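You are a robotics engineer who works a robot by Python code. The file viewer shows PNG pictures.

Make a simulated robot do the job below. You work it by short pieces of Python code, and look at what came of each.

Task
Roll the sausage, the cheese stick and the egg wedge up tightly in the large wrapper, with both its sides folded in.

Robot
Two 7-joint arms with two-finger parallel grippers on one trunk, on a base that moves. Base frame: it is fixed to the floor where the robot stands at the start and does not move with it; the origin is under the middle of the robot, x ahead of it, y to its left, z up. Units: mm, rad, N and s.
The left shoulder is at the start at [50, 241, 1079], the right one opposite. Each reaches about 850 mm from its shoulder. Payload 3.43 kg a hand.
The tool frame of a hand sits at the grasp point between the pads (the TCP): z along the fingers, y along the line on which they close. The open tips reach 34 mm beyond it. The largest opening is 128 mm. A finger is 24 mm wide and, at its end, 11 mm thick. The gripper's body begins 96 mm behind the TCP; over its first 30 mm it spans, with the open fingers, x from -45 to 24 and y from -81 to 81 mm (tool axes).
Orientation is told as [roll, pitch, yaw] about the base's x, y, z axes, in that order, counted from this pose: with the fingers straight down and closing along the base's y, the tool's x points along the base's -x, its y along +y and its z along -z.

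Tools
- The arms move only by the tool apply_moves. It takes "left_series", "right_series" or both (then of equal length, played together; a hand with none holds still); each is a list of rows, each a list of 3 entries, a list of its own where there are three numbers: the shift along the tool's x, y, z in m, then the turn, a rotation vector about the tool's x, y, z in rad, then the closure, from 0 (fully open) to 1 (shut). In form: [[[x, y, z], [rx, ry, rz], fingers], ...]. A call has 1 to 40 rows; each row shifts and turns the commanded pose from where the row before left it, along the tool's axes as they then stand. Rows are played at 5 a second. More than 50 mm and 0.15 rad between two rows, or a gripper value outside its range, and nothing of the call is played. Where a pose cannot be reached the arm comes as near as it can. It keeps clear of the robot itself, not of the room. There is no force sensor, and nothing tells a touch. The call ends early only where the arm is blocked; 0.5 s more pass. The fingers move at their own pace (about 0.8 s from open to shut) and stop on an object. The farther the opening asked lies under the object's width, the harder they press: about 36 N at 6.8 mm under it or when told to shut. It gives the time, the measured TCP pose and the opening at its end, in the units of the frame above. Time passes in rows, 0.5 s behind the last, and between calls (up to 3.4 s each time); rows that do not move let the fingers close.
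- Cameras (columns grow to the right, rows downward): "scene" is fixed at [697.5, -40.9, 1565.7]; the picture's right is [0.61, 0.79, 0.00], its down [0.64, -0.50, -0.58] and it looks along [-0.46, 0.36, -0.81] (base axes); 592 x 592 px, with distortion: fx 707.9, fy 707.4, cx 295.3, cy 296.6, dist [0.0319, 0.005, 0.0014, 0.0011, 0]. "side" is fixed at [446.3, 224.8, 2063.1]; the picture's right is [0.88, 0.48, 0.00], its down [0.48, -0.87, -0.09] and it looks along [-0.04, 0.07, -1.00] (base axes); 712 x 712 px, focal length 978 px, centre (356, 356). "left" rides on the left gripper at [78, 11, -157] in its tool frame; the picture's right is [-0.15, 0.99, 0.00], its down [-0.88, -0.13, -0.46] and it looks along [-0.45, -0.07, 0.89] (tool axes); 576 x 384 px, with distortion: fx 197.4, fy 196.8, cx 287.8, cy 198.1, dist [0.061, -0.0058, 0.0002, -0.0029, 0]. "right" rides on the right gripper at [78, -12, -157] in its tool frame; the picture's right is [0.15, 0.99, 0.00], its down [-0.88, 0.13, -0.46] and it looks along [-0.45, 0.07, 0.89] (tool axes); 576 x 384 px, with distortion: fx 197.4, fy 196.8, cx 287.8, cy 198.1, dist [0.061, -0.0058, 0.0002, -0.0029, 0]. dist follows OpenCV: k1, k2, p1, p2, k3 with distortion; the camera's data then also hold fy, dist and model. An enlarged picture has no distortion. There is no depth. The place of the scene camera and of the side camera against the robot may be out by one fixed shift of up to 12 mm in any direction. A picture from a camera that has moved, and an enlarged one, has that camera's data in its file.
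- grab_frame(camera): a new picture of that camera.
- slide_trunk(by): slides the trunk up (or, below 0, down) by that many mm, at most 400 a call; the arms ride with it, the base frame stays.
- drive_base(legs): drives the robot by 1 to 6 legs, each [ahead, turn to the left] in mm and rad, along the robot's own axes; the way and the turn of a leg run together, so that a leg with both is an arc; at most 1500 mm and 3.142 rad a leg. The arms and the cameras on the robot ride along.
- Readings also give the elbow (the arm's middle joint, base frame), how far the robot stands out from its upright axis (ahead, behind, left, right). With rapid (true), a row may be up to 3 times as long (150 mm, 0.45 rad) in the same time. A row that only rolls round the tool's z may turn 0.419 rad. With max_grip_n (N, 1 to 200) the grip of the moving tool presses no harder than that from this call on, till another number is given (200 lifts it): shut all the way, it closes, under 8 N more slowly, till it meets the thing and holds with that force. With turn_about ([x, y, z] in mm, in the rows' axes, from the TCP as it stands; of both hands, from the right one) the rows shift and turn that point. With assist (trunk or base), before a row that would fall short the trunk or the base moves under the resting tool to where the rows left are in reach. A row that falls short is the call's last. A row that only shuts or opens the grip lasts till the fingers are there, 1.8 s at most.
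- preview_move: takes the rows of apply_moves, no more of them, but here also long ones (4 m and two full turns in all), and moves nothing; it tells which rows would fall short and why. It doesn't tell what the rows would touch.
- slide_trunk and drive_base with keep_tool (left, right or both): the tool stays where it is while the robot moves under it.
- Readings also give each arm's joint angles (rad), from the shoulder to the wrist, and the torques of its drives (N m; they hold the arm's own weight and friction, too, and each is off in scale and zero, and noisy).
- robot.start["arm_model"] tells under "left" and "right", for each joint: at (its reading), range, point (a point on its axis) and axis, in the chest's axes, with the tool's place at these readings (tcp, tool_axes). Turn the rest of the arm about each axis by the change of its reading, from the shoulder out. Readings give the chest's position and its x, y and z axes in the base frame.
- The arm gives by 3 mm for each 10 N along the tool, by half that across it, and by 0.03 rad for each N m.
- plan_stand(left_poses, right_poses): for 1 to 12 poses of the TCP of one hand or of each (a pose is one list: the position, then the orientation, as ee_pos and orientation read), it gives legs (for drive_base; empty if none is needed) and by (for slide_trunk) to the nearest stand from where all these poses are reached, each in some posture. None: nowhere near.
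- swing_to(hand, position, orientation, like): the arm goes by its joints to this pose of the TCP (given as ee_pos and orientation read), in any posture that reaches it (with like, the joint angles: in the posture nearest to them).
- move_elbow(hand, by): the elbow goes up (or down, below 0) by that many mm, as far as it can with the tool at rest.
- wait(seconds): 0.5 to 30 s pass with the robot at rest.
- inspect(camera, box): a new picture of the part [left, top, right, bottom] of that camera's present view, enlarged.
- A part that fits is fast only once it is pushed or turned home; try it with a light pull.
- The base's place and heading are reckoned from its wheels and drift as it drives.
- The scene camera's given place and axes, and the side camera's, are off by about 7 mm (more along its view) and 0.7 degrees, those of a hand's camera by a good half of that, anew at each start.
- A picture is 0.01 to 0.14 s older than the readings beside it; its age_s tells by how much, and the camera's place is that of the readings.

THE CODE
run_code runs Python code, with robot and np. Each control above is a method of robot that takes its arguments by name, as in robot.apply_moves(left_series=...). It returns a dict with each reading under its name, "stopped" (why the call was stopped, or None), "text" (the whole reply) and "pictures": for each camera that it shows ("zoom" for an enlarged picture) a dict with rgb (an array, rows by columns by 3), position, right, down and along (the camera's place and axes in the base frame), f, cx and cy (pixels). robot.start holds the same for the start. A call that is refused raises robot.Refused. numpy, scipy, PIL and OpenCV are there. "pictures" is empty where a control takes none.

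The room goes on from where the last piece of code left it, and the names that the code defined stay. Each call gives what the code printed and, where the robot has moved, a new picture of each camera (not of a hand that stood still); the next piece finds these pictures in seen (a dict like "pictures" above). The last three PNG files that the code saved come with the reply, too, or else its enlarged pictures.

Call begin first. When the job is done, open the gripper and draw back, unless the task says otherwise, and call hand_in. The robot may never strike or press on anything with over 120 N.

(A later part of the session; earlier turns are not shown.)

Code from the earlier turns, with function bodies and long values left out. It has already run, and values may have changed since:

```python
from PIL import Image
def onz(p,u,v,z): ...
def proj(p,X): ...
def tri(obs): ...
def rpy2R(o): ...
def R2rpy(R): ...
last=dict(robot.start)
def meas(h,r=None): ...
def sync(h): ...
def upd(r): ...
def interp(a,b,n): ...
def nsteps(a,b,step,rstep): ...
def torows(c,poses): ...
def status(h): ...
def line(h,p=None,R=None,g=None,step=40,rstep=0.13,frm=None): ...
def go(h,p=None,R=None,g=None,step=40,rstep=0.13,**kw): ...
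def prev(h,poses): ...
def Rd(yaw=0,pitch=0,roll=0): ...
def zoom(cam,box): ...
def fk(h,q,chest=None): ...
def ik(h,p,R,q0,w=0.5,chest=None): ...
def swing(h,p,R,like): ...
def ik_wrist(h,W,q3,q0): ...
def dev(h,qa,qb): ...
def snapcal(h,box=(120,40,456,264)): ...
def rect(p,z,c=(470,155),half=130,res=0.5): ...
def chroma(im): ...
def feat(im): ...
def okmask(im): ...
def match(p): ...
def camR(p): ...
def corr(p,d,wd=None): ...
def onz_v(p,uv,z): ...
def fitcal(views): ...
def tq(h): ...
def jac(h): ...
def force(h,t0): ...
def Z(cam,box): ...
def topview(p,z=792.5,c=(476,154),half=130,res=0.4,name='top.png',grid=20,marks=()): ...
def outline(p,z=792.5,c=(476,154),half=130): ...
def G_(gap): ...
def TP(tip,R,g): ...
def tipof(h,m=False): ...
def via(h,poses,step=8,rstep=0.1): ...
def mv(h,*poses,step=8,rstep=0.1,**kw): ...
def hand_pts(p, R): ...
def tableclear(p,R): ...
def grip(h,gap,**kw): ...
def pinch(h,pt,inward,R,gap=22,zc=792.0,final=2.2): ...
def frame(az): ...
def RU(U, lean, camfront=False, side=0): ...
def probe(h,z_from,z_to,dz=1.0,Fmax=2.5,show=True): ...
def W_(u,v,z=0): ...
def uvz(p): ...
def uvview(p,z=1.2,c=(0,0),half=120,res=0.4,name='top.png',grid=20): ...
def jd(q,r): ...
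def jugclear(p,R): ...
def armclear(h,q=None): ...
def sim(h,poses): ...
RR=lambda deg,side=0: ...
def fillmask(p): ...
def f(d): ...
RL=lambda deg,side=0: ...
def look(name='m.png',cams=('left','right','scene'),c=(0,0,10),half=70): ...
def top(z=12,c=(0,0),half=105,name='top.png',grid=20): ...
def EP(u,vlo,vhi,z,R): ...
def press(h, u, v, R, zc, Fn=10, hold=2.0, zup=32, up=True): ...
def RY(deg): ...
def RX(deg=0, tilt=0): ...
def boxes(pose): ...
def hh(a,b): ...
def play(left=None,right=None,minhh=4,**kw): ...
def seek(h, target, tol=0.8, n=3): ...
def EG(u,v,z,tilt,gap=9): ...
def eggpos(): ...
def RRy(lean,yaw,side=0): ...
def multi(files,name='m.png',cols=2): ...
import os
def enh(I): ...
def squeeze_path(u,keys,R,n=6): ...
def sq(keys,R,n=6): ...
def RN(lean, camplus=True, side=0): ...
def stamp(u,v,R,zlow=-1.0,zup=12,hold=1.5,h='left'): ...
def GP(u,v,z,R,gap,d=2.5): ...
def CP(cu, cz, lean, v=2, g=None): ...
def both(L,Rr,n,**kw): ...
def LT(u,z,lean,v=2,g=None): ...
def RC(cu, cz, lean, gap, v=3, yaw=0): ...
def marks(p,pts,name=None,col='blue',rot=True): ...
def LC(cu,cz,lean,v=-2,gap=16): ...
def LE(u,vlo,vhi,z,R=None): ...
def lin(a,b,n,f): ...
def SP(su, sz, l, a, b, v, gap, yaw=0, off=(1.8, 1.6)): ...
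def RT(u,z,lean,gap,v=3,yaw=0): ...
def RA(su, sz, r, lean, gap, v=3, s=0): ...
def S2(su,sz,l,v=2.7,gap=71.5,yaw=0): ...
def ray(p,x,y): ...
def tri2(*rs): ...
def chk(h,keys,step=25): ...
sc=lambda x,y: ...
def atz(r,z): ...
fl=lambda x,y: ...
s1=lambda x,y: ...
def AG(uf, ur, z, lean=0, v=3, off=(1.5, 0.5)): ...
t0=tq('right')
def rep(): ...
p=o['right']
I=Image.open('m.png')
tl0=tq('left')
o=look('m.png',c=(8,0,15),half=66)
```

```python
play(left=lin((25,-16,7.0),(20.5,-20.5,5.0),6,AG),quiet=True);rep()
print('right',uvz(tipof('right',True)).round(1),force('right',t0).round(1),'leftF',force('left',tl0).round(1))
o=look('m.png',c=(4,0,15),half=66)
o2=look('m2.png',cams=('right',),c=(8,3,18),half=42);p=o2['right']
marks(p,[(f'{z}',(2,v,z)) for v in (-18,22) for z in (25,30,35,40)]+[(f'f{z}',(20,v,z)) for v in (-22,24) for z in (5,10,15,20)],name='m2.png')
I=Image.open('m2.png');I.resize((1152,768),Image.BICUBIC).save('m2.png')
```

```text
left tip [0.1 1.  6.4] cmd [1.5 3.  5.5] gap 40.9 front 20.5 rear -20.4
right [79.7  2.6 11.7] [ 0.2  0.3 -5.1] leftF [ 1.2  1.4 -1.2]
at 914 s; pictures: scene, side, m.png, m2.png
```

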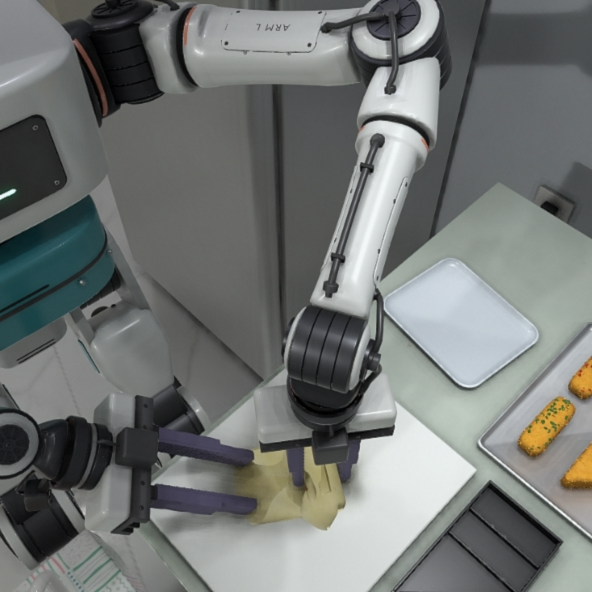

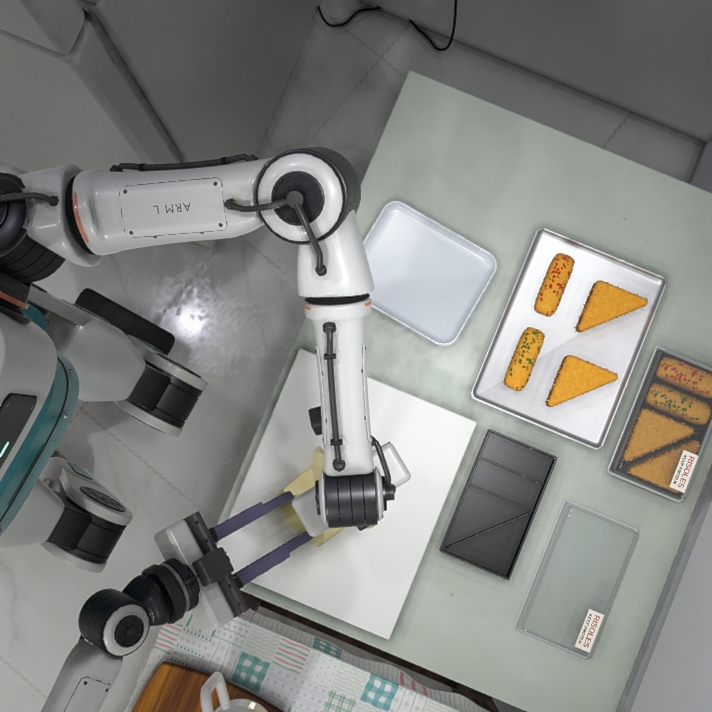

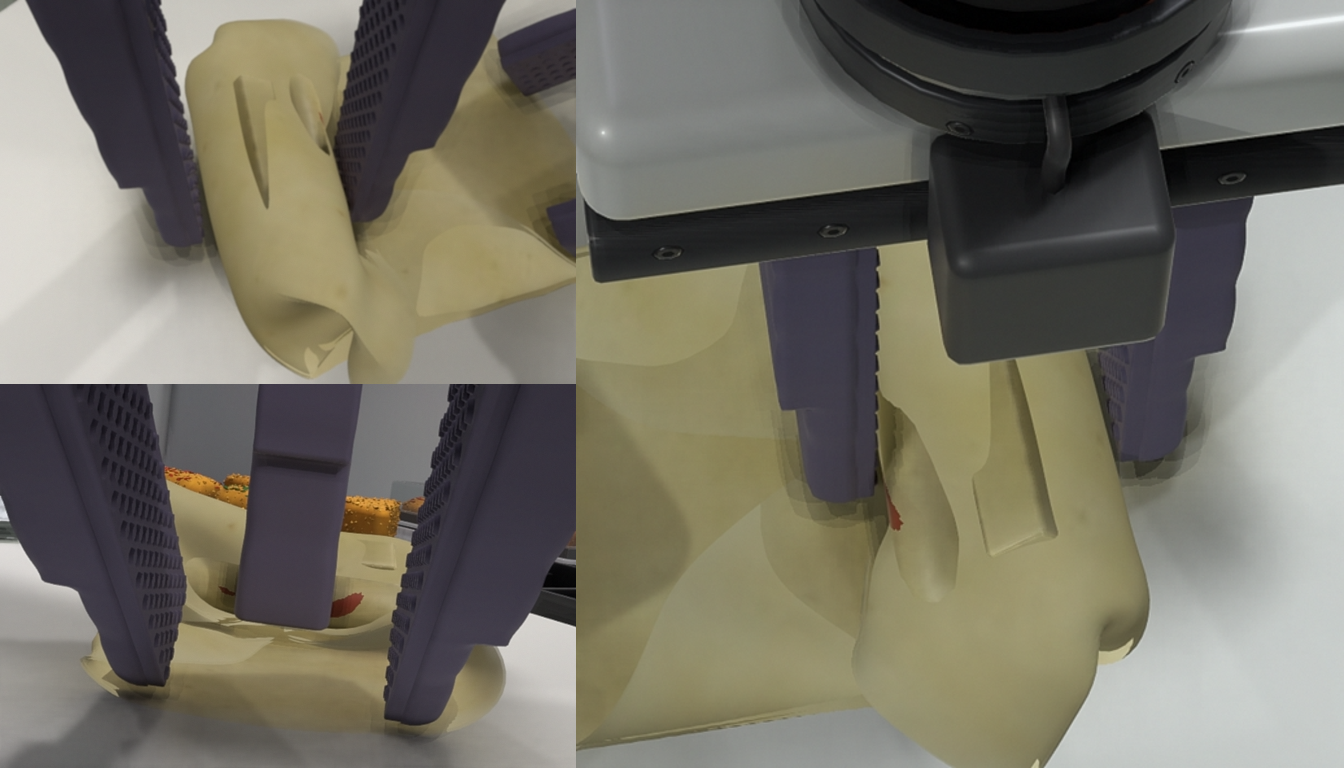

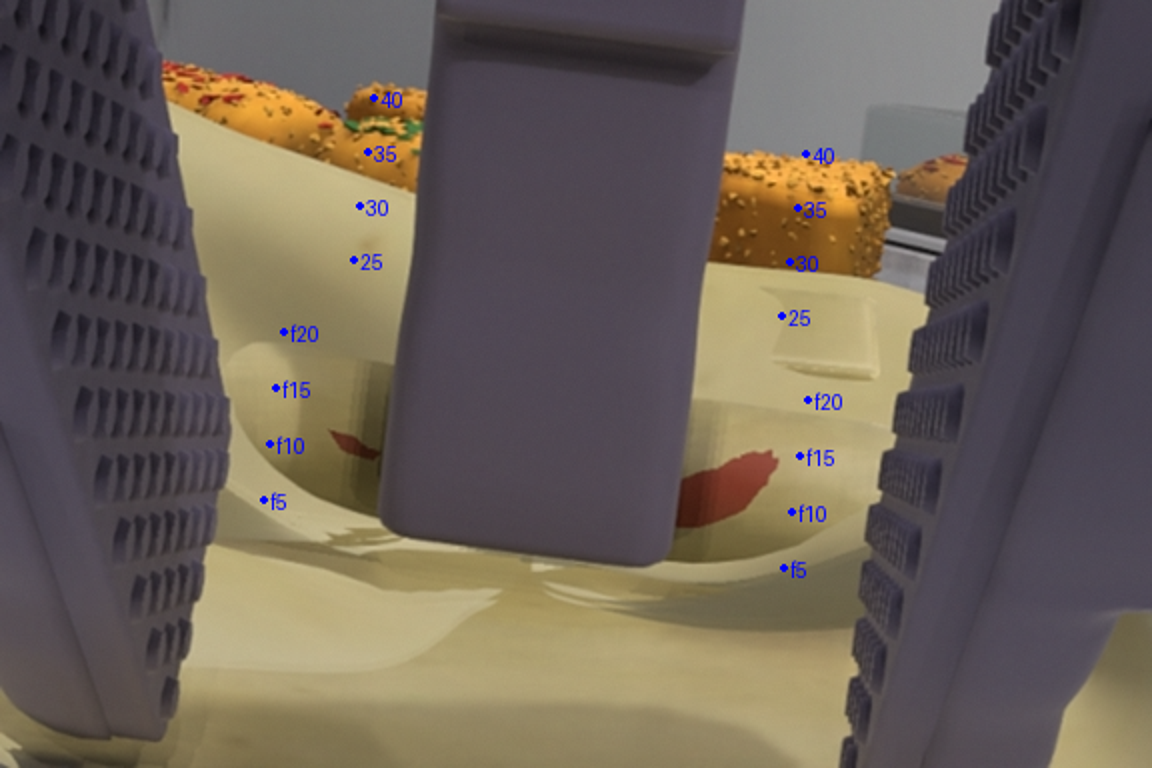

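```python
upd(robot.wait(seconds=6))
play(left=lin((20.5,-20.5,5.0),(23,-20,6.5),3,AG),quiet=True)
play(left=[AG(28,-22,8.0)]*3,quiet=True);rep()
upd(robot.wait(seconds=1))
o=look('m.png',c=(4,0,15),half=66)
```

```text
left tip [2.8 2.7 7.8] cmd [4.5 3.  8.5] gap 49.7 front 27.7 rear -22.0
at 923 s; pictures: scene, left, side, m.png
```

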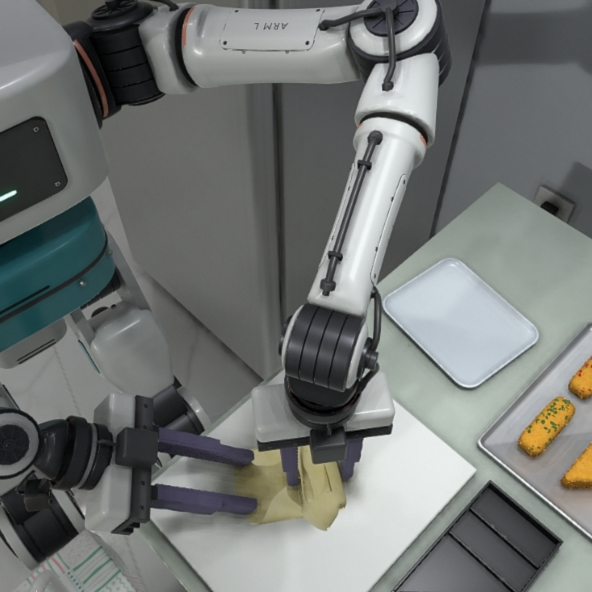

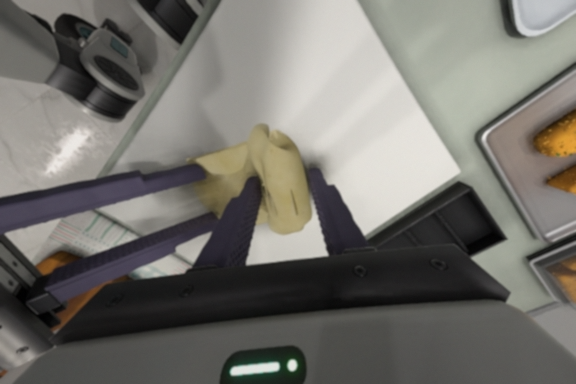

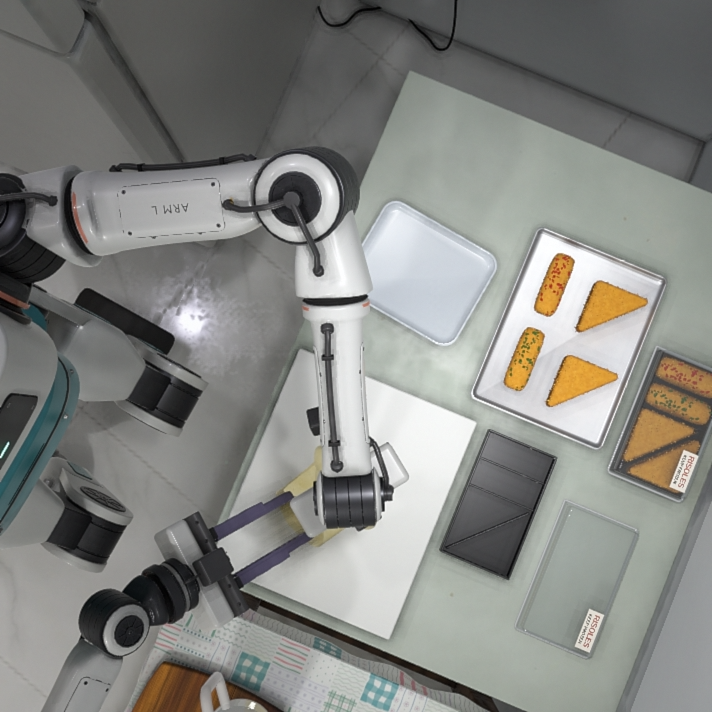

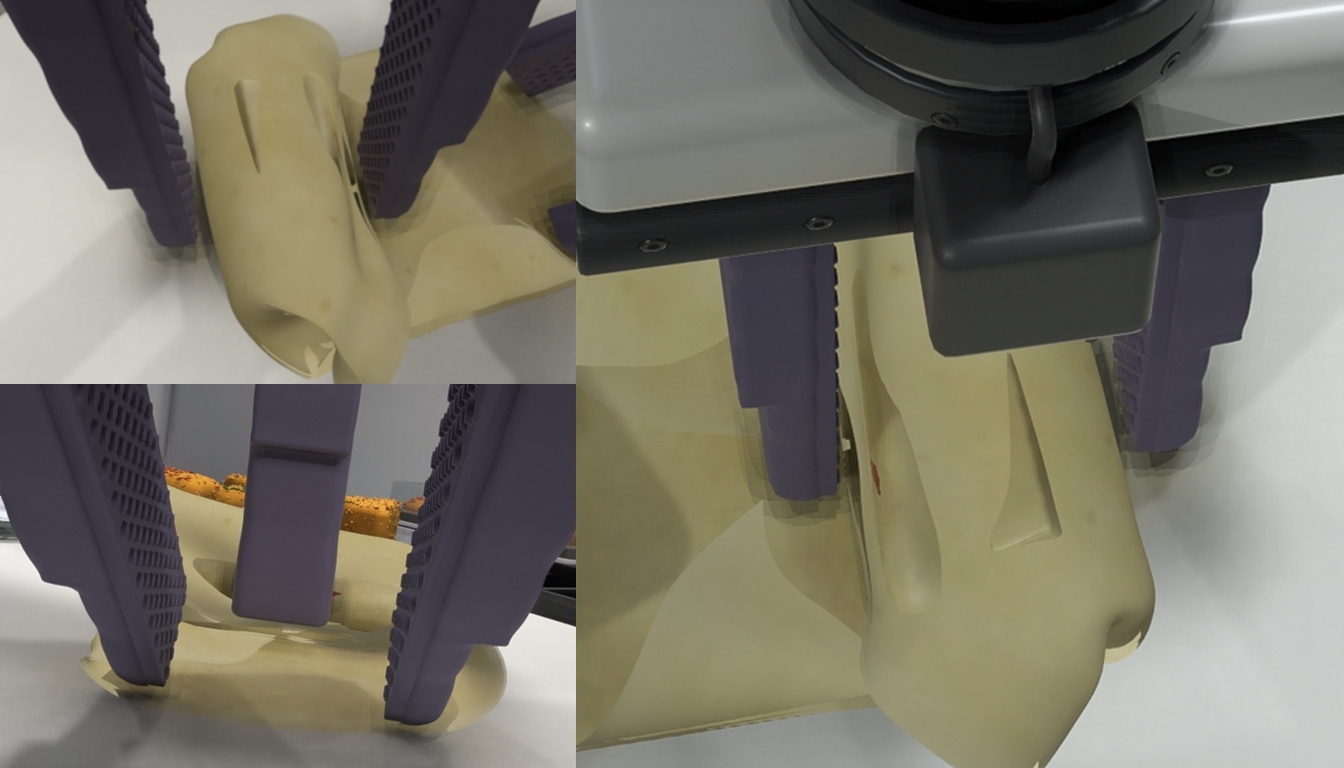

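```python
play(left=lin((28,-22,8.0),(34,-26,12),3,AG),quiet=True)
mv('left',AG(36,-28,55),step=8,quiet=True)
o1=look('m1.png',c=(4,0,15),half=70)
keys=[TP(W_(-10,3,70),RN(-18,False),G_(90)),S2(-15,70,-35,2.7,128),S2(-25,50,-48,2.7,128)]
ps,c=chk('left',keys,step=15);print(len(ps),c[1:])
play(left=ps,quiet=True)
o=look('m.png',c=(4,0,15),half=70)
t=top(z=15,c=(35,0),half=75,grid=10)
```

```text
23 (49, 181, 81)
at 932 s; pictures: scene, left, side, m1.png, m.png, top.png
```

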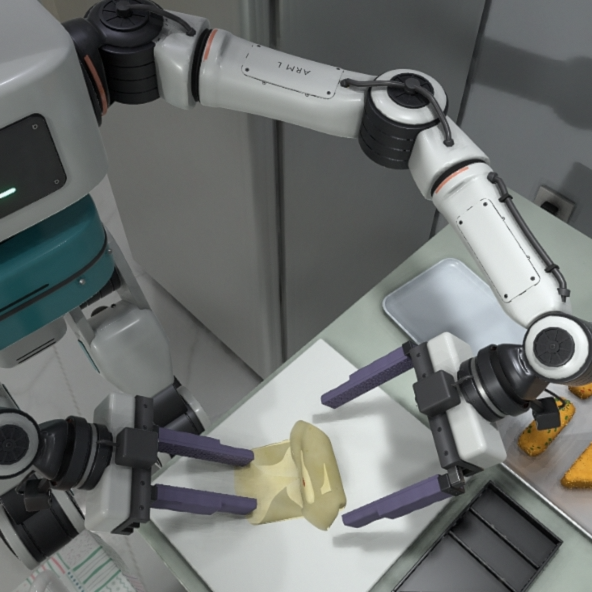

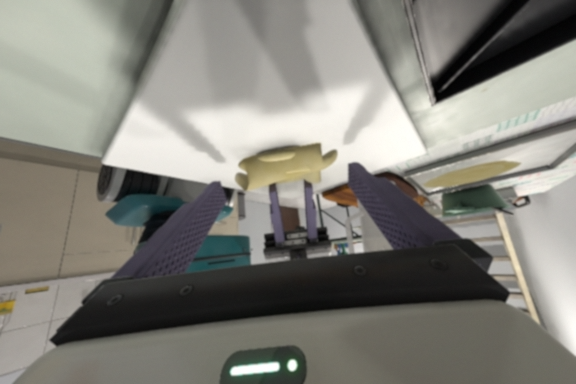

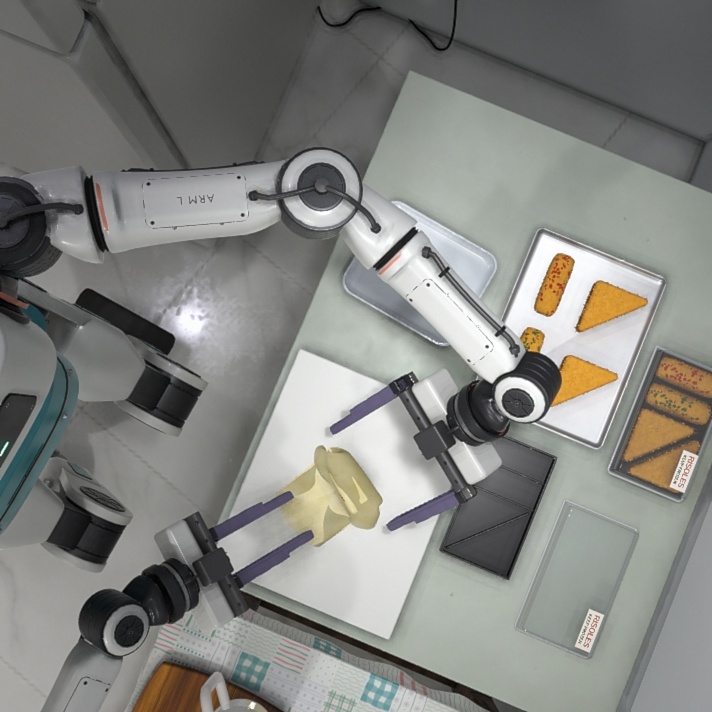

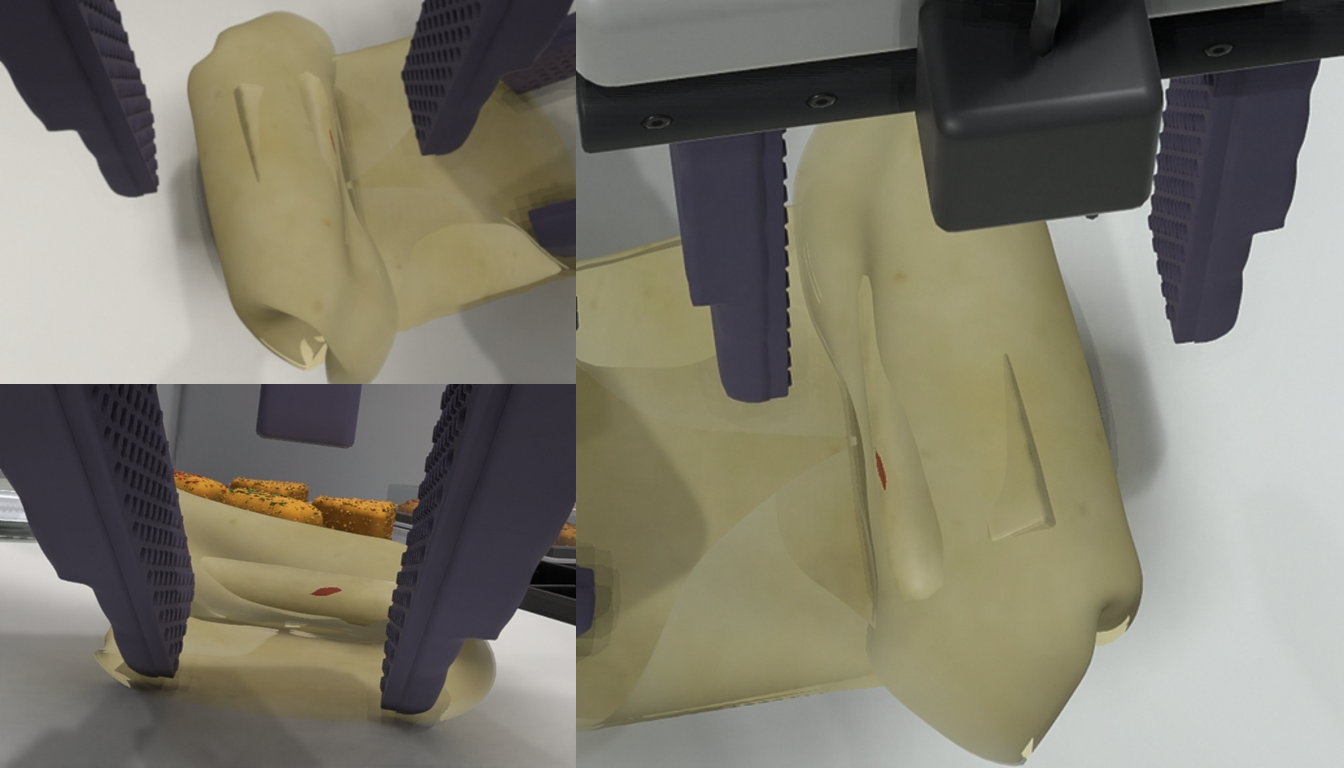

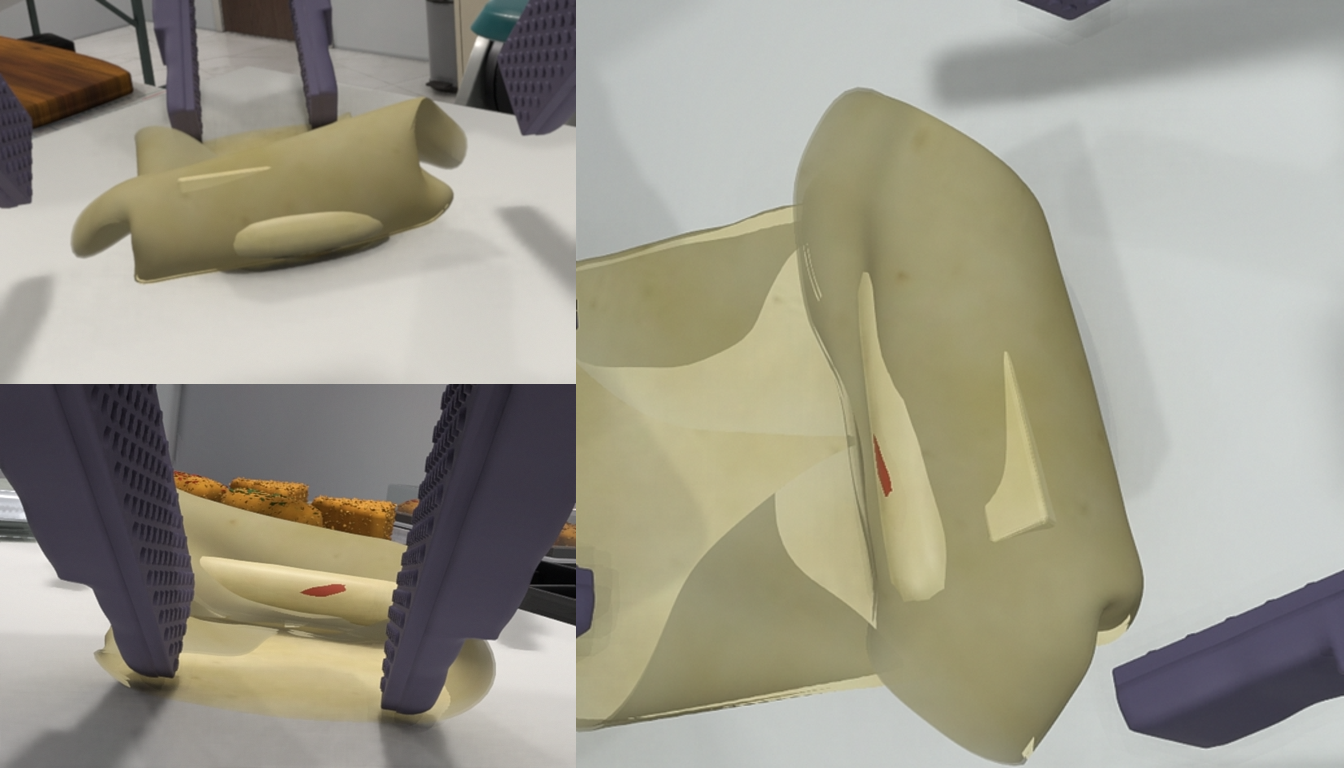

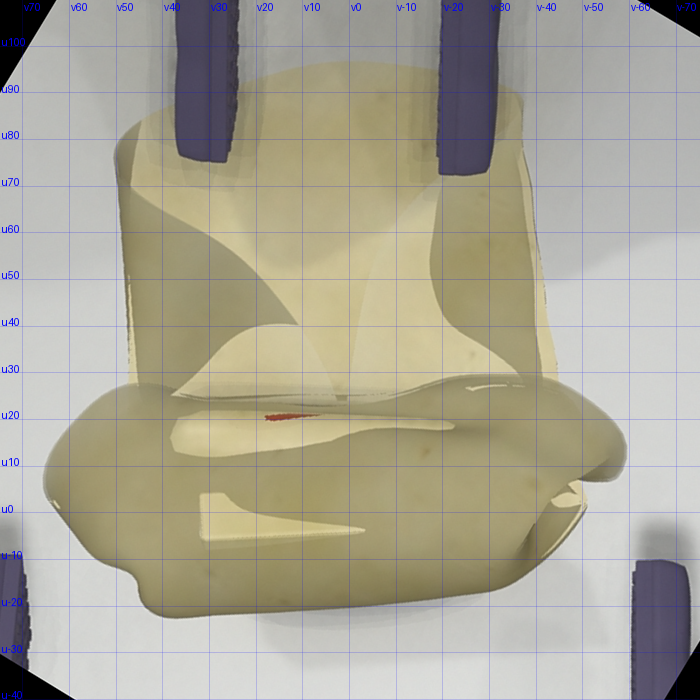

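```python
def LK(cu,cz,lean=-15,v=1,gap=14): return LC(cu,cz,lean,v,gap)
def corner(h='left'):
    p,R=meas(h);t=p+34*R[:,2];c=[uvz(t+s*12*R[:,0]) for s in(1,-1)];return max(c,key=lambda x:x[0]).round(1)
ps,c=chk('left',[LK(-34,45,-30,gap=60),LK(-30,22,-15)],step=10);play(left=ps,quiet=True);grip('left',14)
mv('left',LK(-27,9.0),step=3,quiet=True);print(corner())
mv('left',LK(-18.5,9.8),LK(-16,14),LK(-13.5,18.7),LK(-10.3,22.6),LK(-7,26),step=1.6,quiet=True);print(corner())
o=look('m.png',c=(8,0,18),half=70)
```

```text
left gap 29.8
[-27.5  -0.2  11.8]
[-9.1  0.3 27.4]
at 945 s; pictures: scene, left, side, m.png
```

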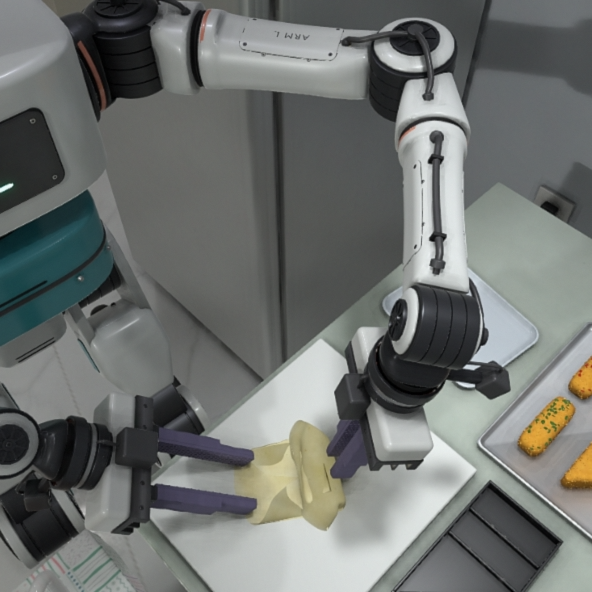

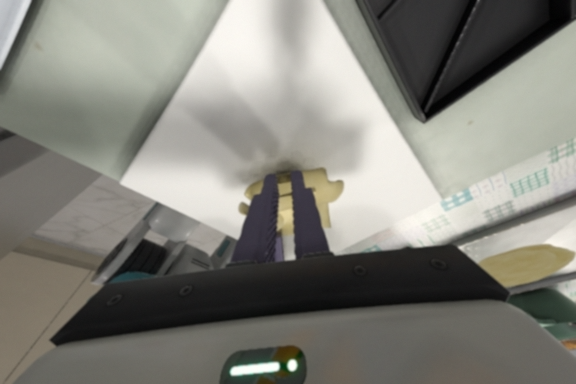

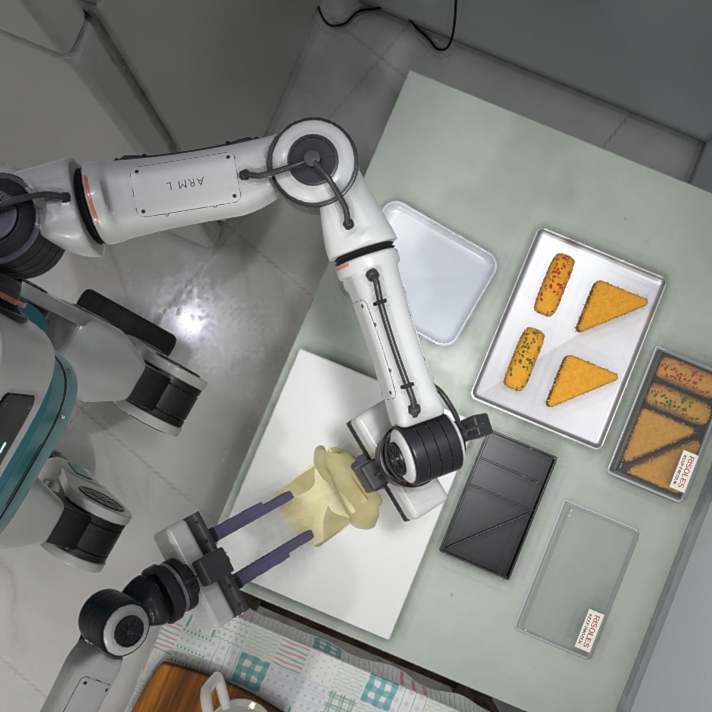

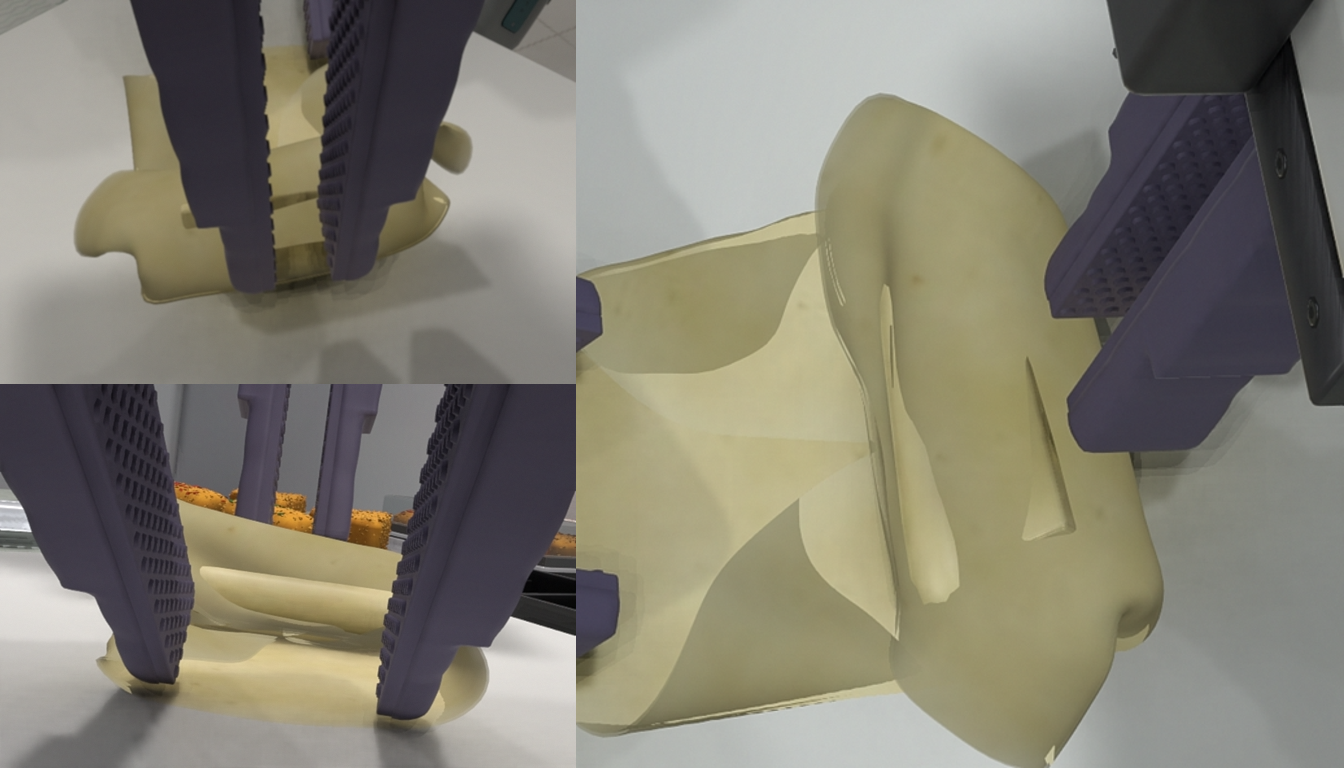

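```python
def LK(cu,cz,lean=-15,v=1.5,gap=12): return LC(cu+1.5,cz-1.5,lean,v,gap)
mv('left',LK(-20,32),LK(-29,20),LK(-27,9.5),step=4,quiet=True);print(corner(),last['left_finger_gap'])
mv('left',LK(-15.5,10.5),step=1.6,quiet=True);print(corner())
o1=look('m1.png',c=(8,0,18),half=70)
mv('left',LK(-12.8,14),LK(-10,17.5),LK(-6.8,21),LK(-3.5,24),step=1.6,quiet=True);print(corner())
o=look('m.png',c=(8,0,18),half=70)
```

```text
[-26.9   0.7   8.9] 12.7
[-14.1  -0.4  10.3]
[-2.9  1.  24.6]
at 952 s; pictures: scene, left, side, m1.png, m.png
```

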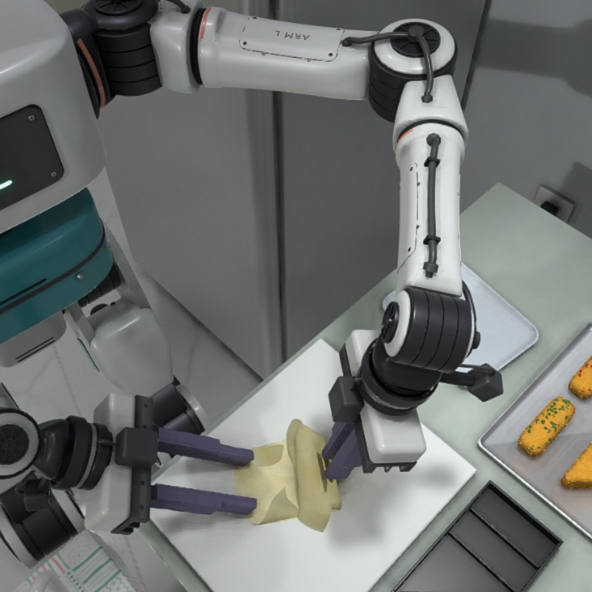

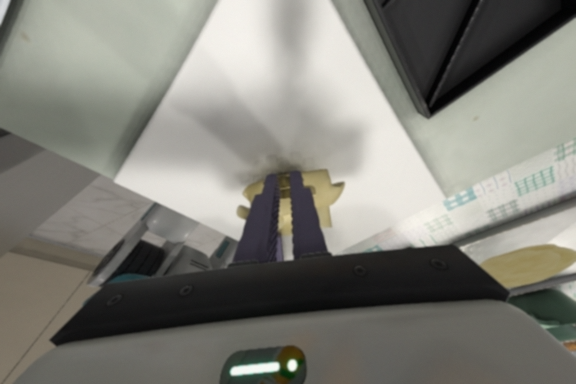

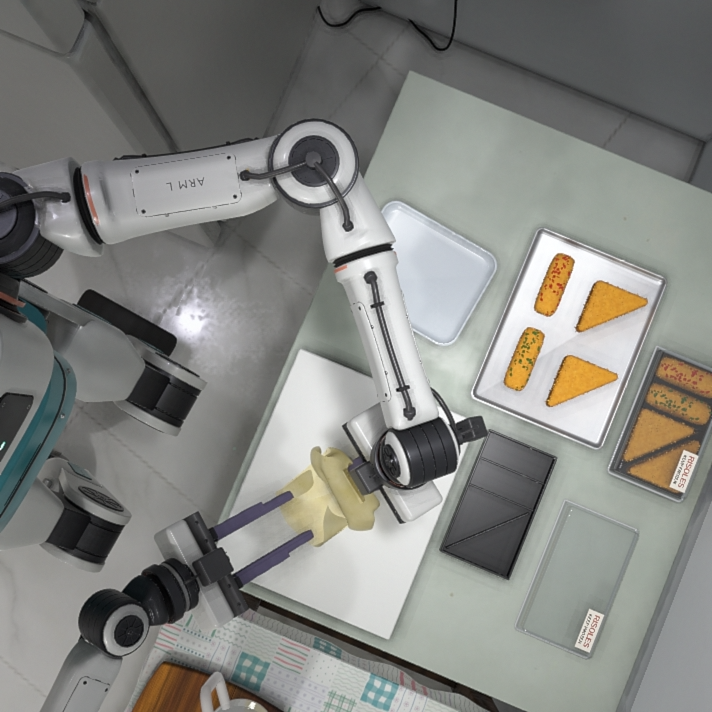

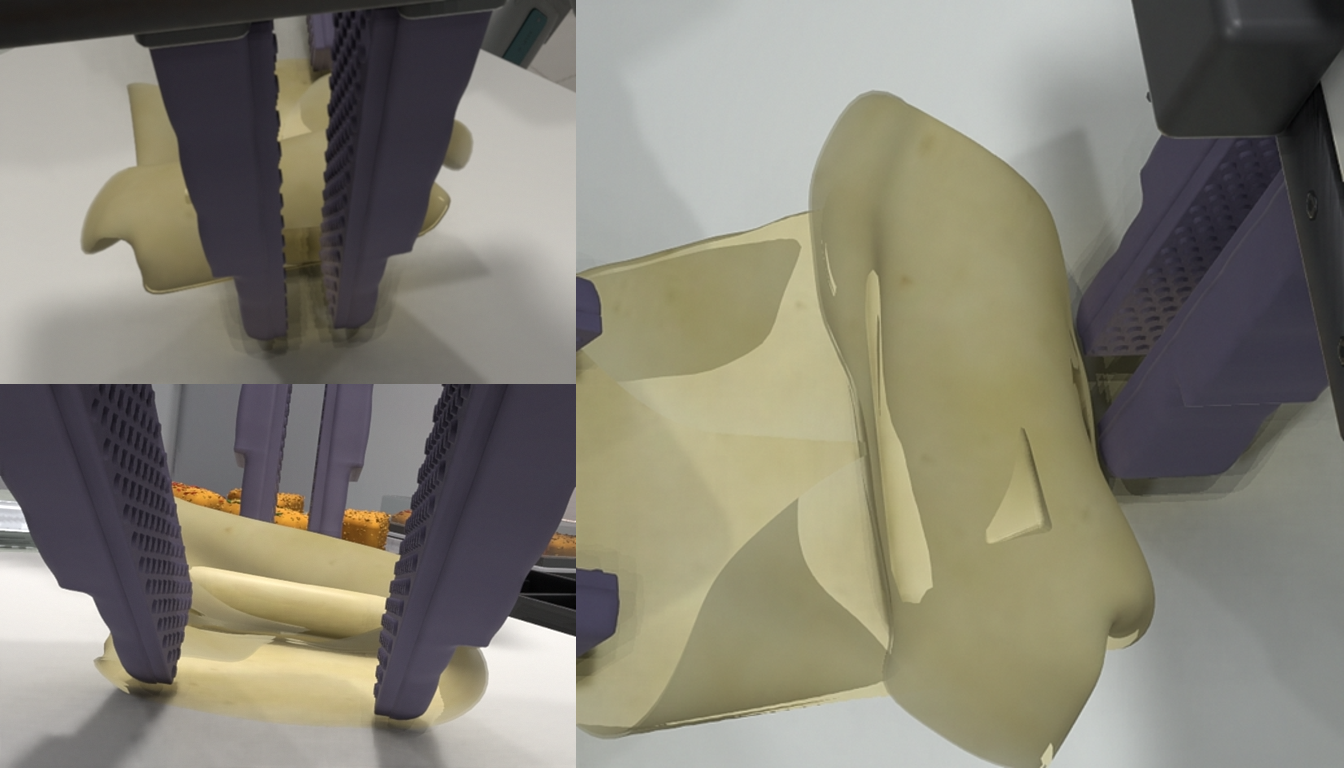

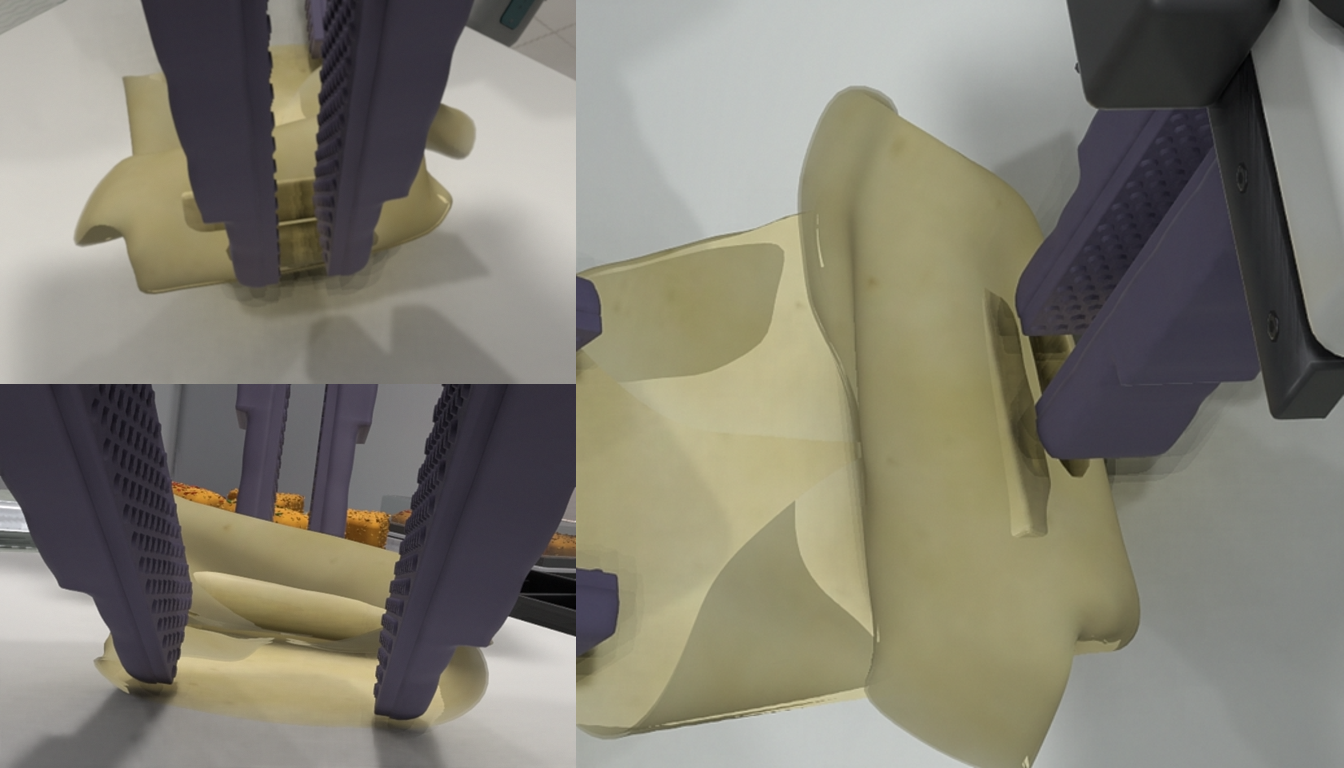

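```python
mv('left',LK(2,27),LK(8,29),LK(14,30.5),step=1.6,quiet=True);print(corner())
o=look('m.png',c=(18,0,18),half=70)
t=top(z=20,c=(35,0),half=75,grid=10)
```

```text
[13.1 -0.9 30.5]
at 955 s; pictures: scene, left, side, m.png, top.png
```

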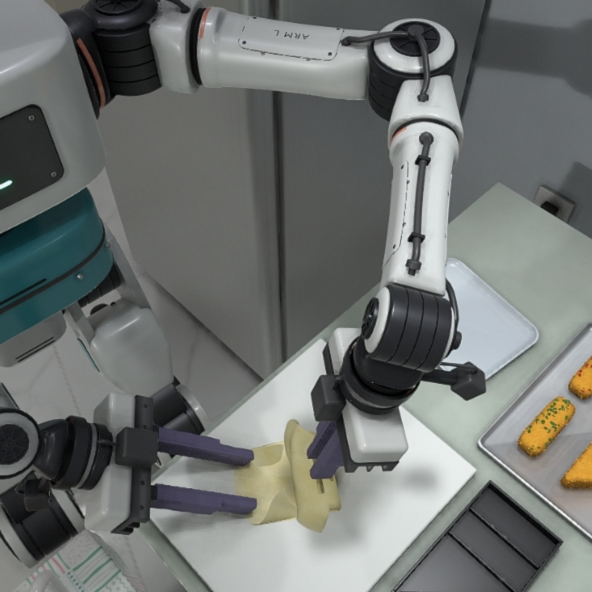

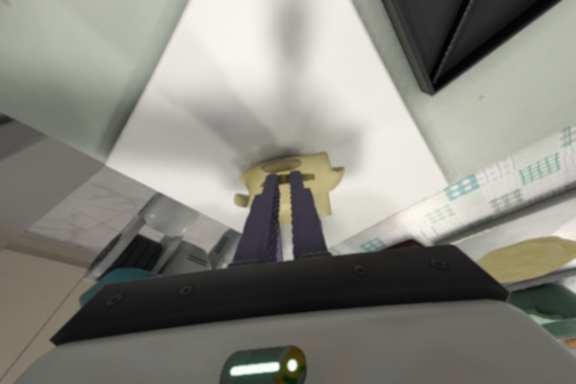

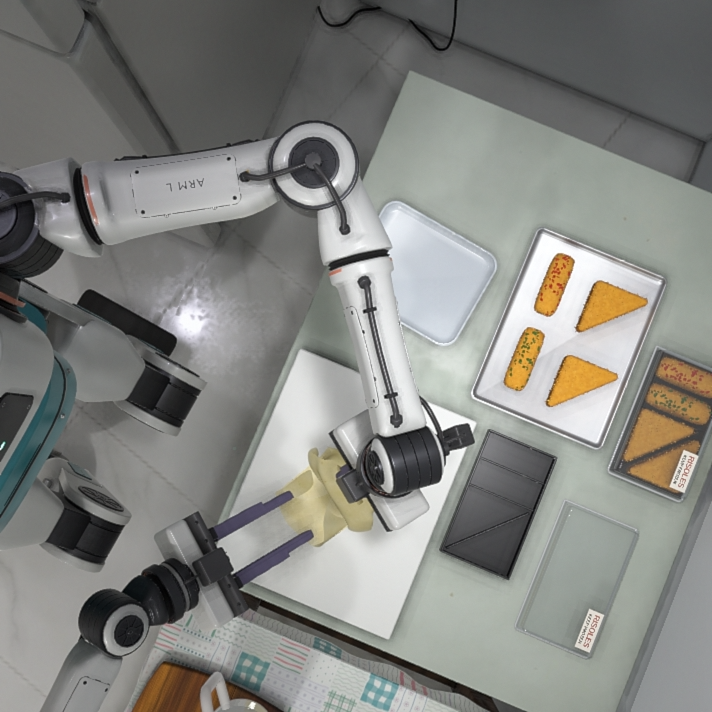

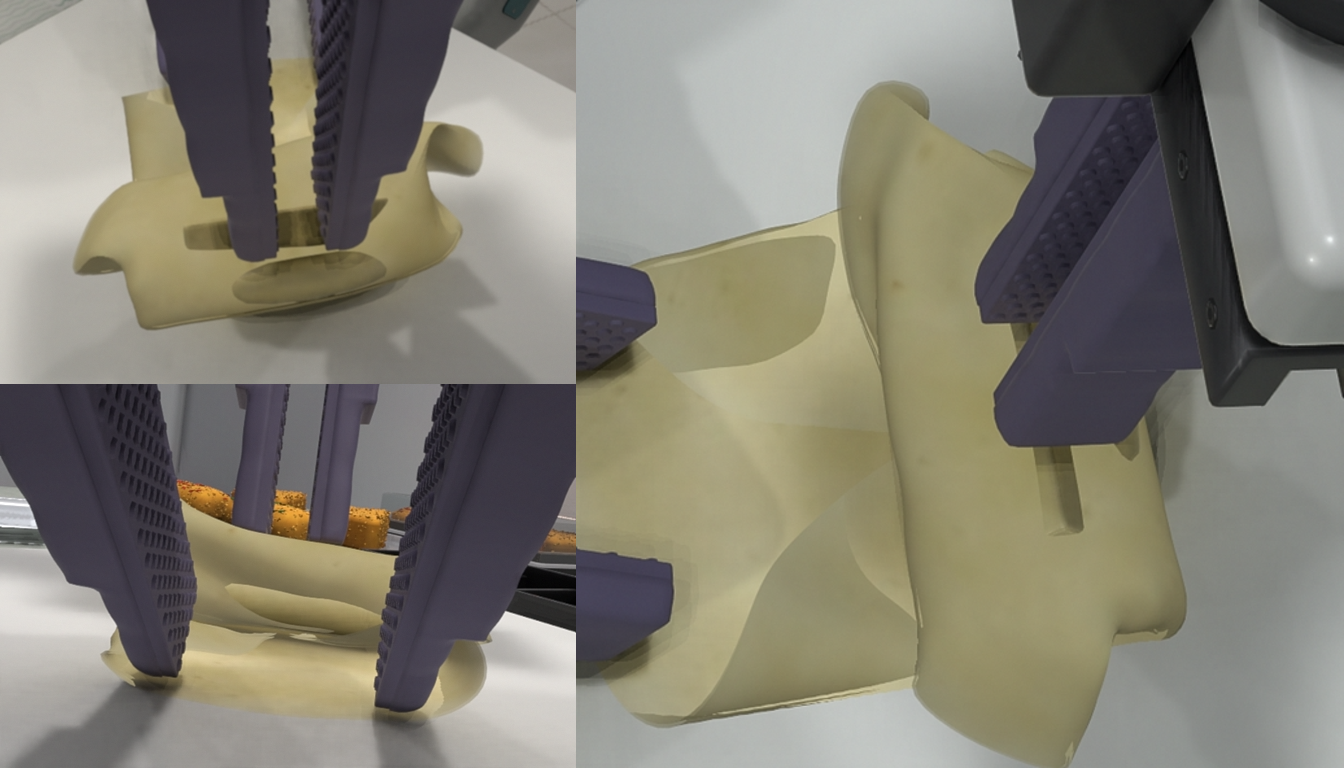

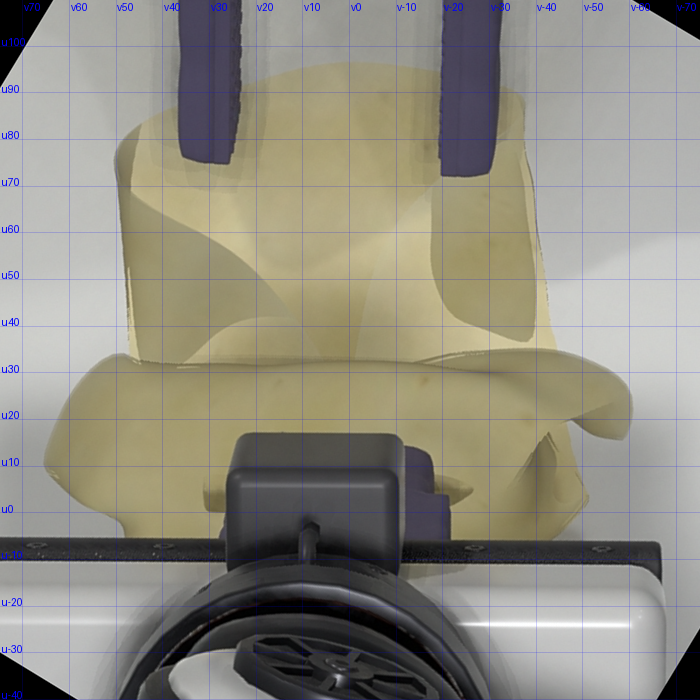

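```python
mv('left',LK(14,40),step=3,quiet=True)
ps,c=chk('left',[S2(-10,62,-30,2.7,70),S2(-25,50,-48,2.7,128)],step=12);play(left=ps,quiet=True);grip('left',128)
o=look('m.png',c=(8,0,15),half=70)
t=top(z=20,c=(25,0),half=75,grid=10)
```

```text
left gap 127.7
at 958 s; pictures: scene, left, side, m.png, top.png
```

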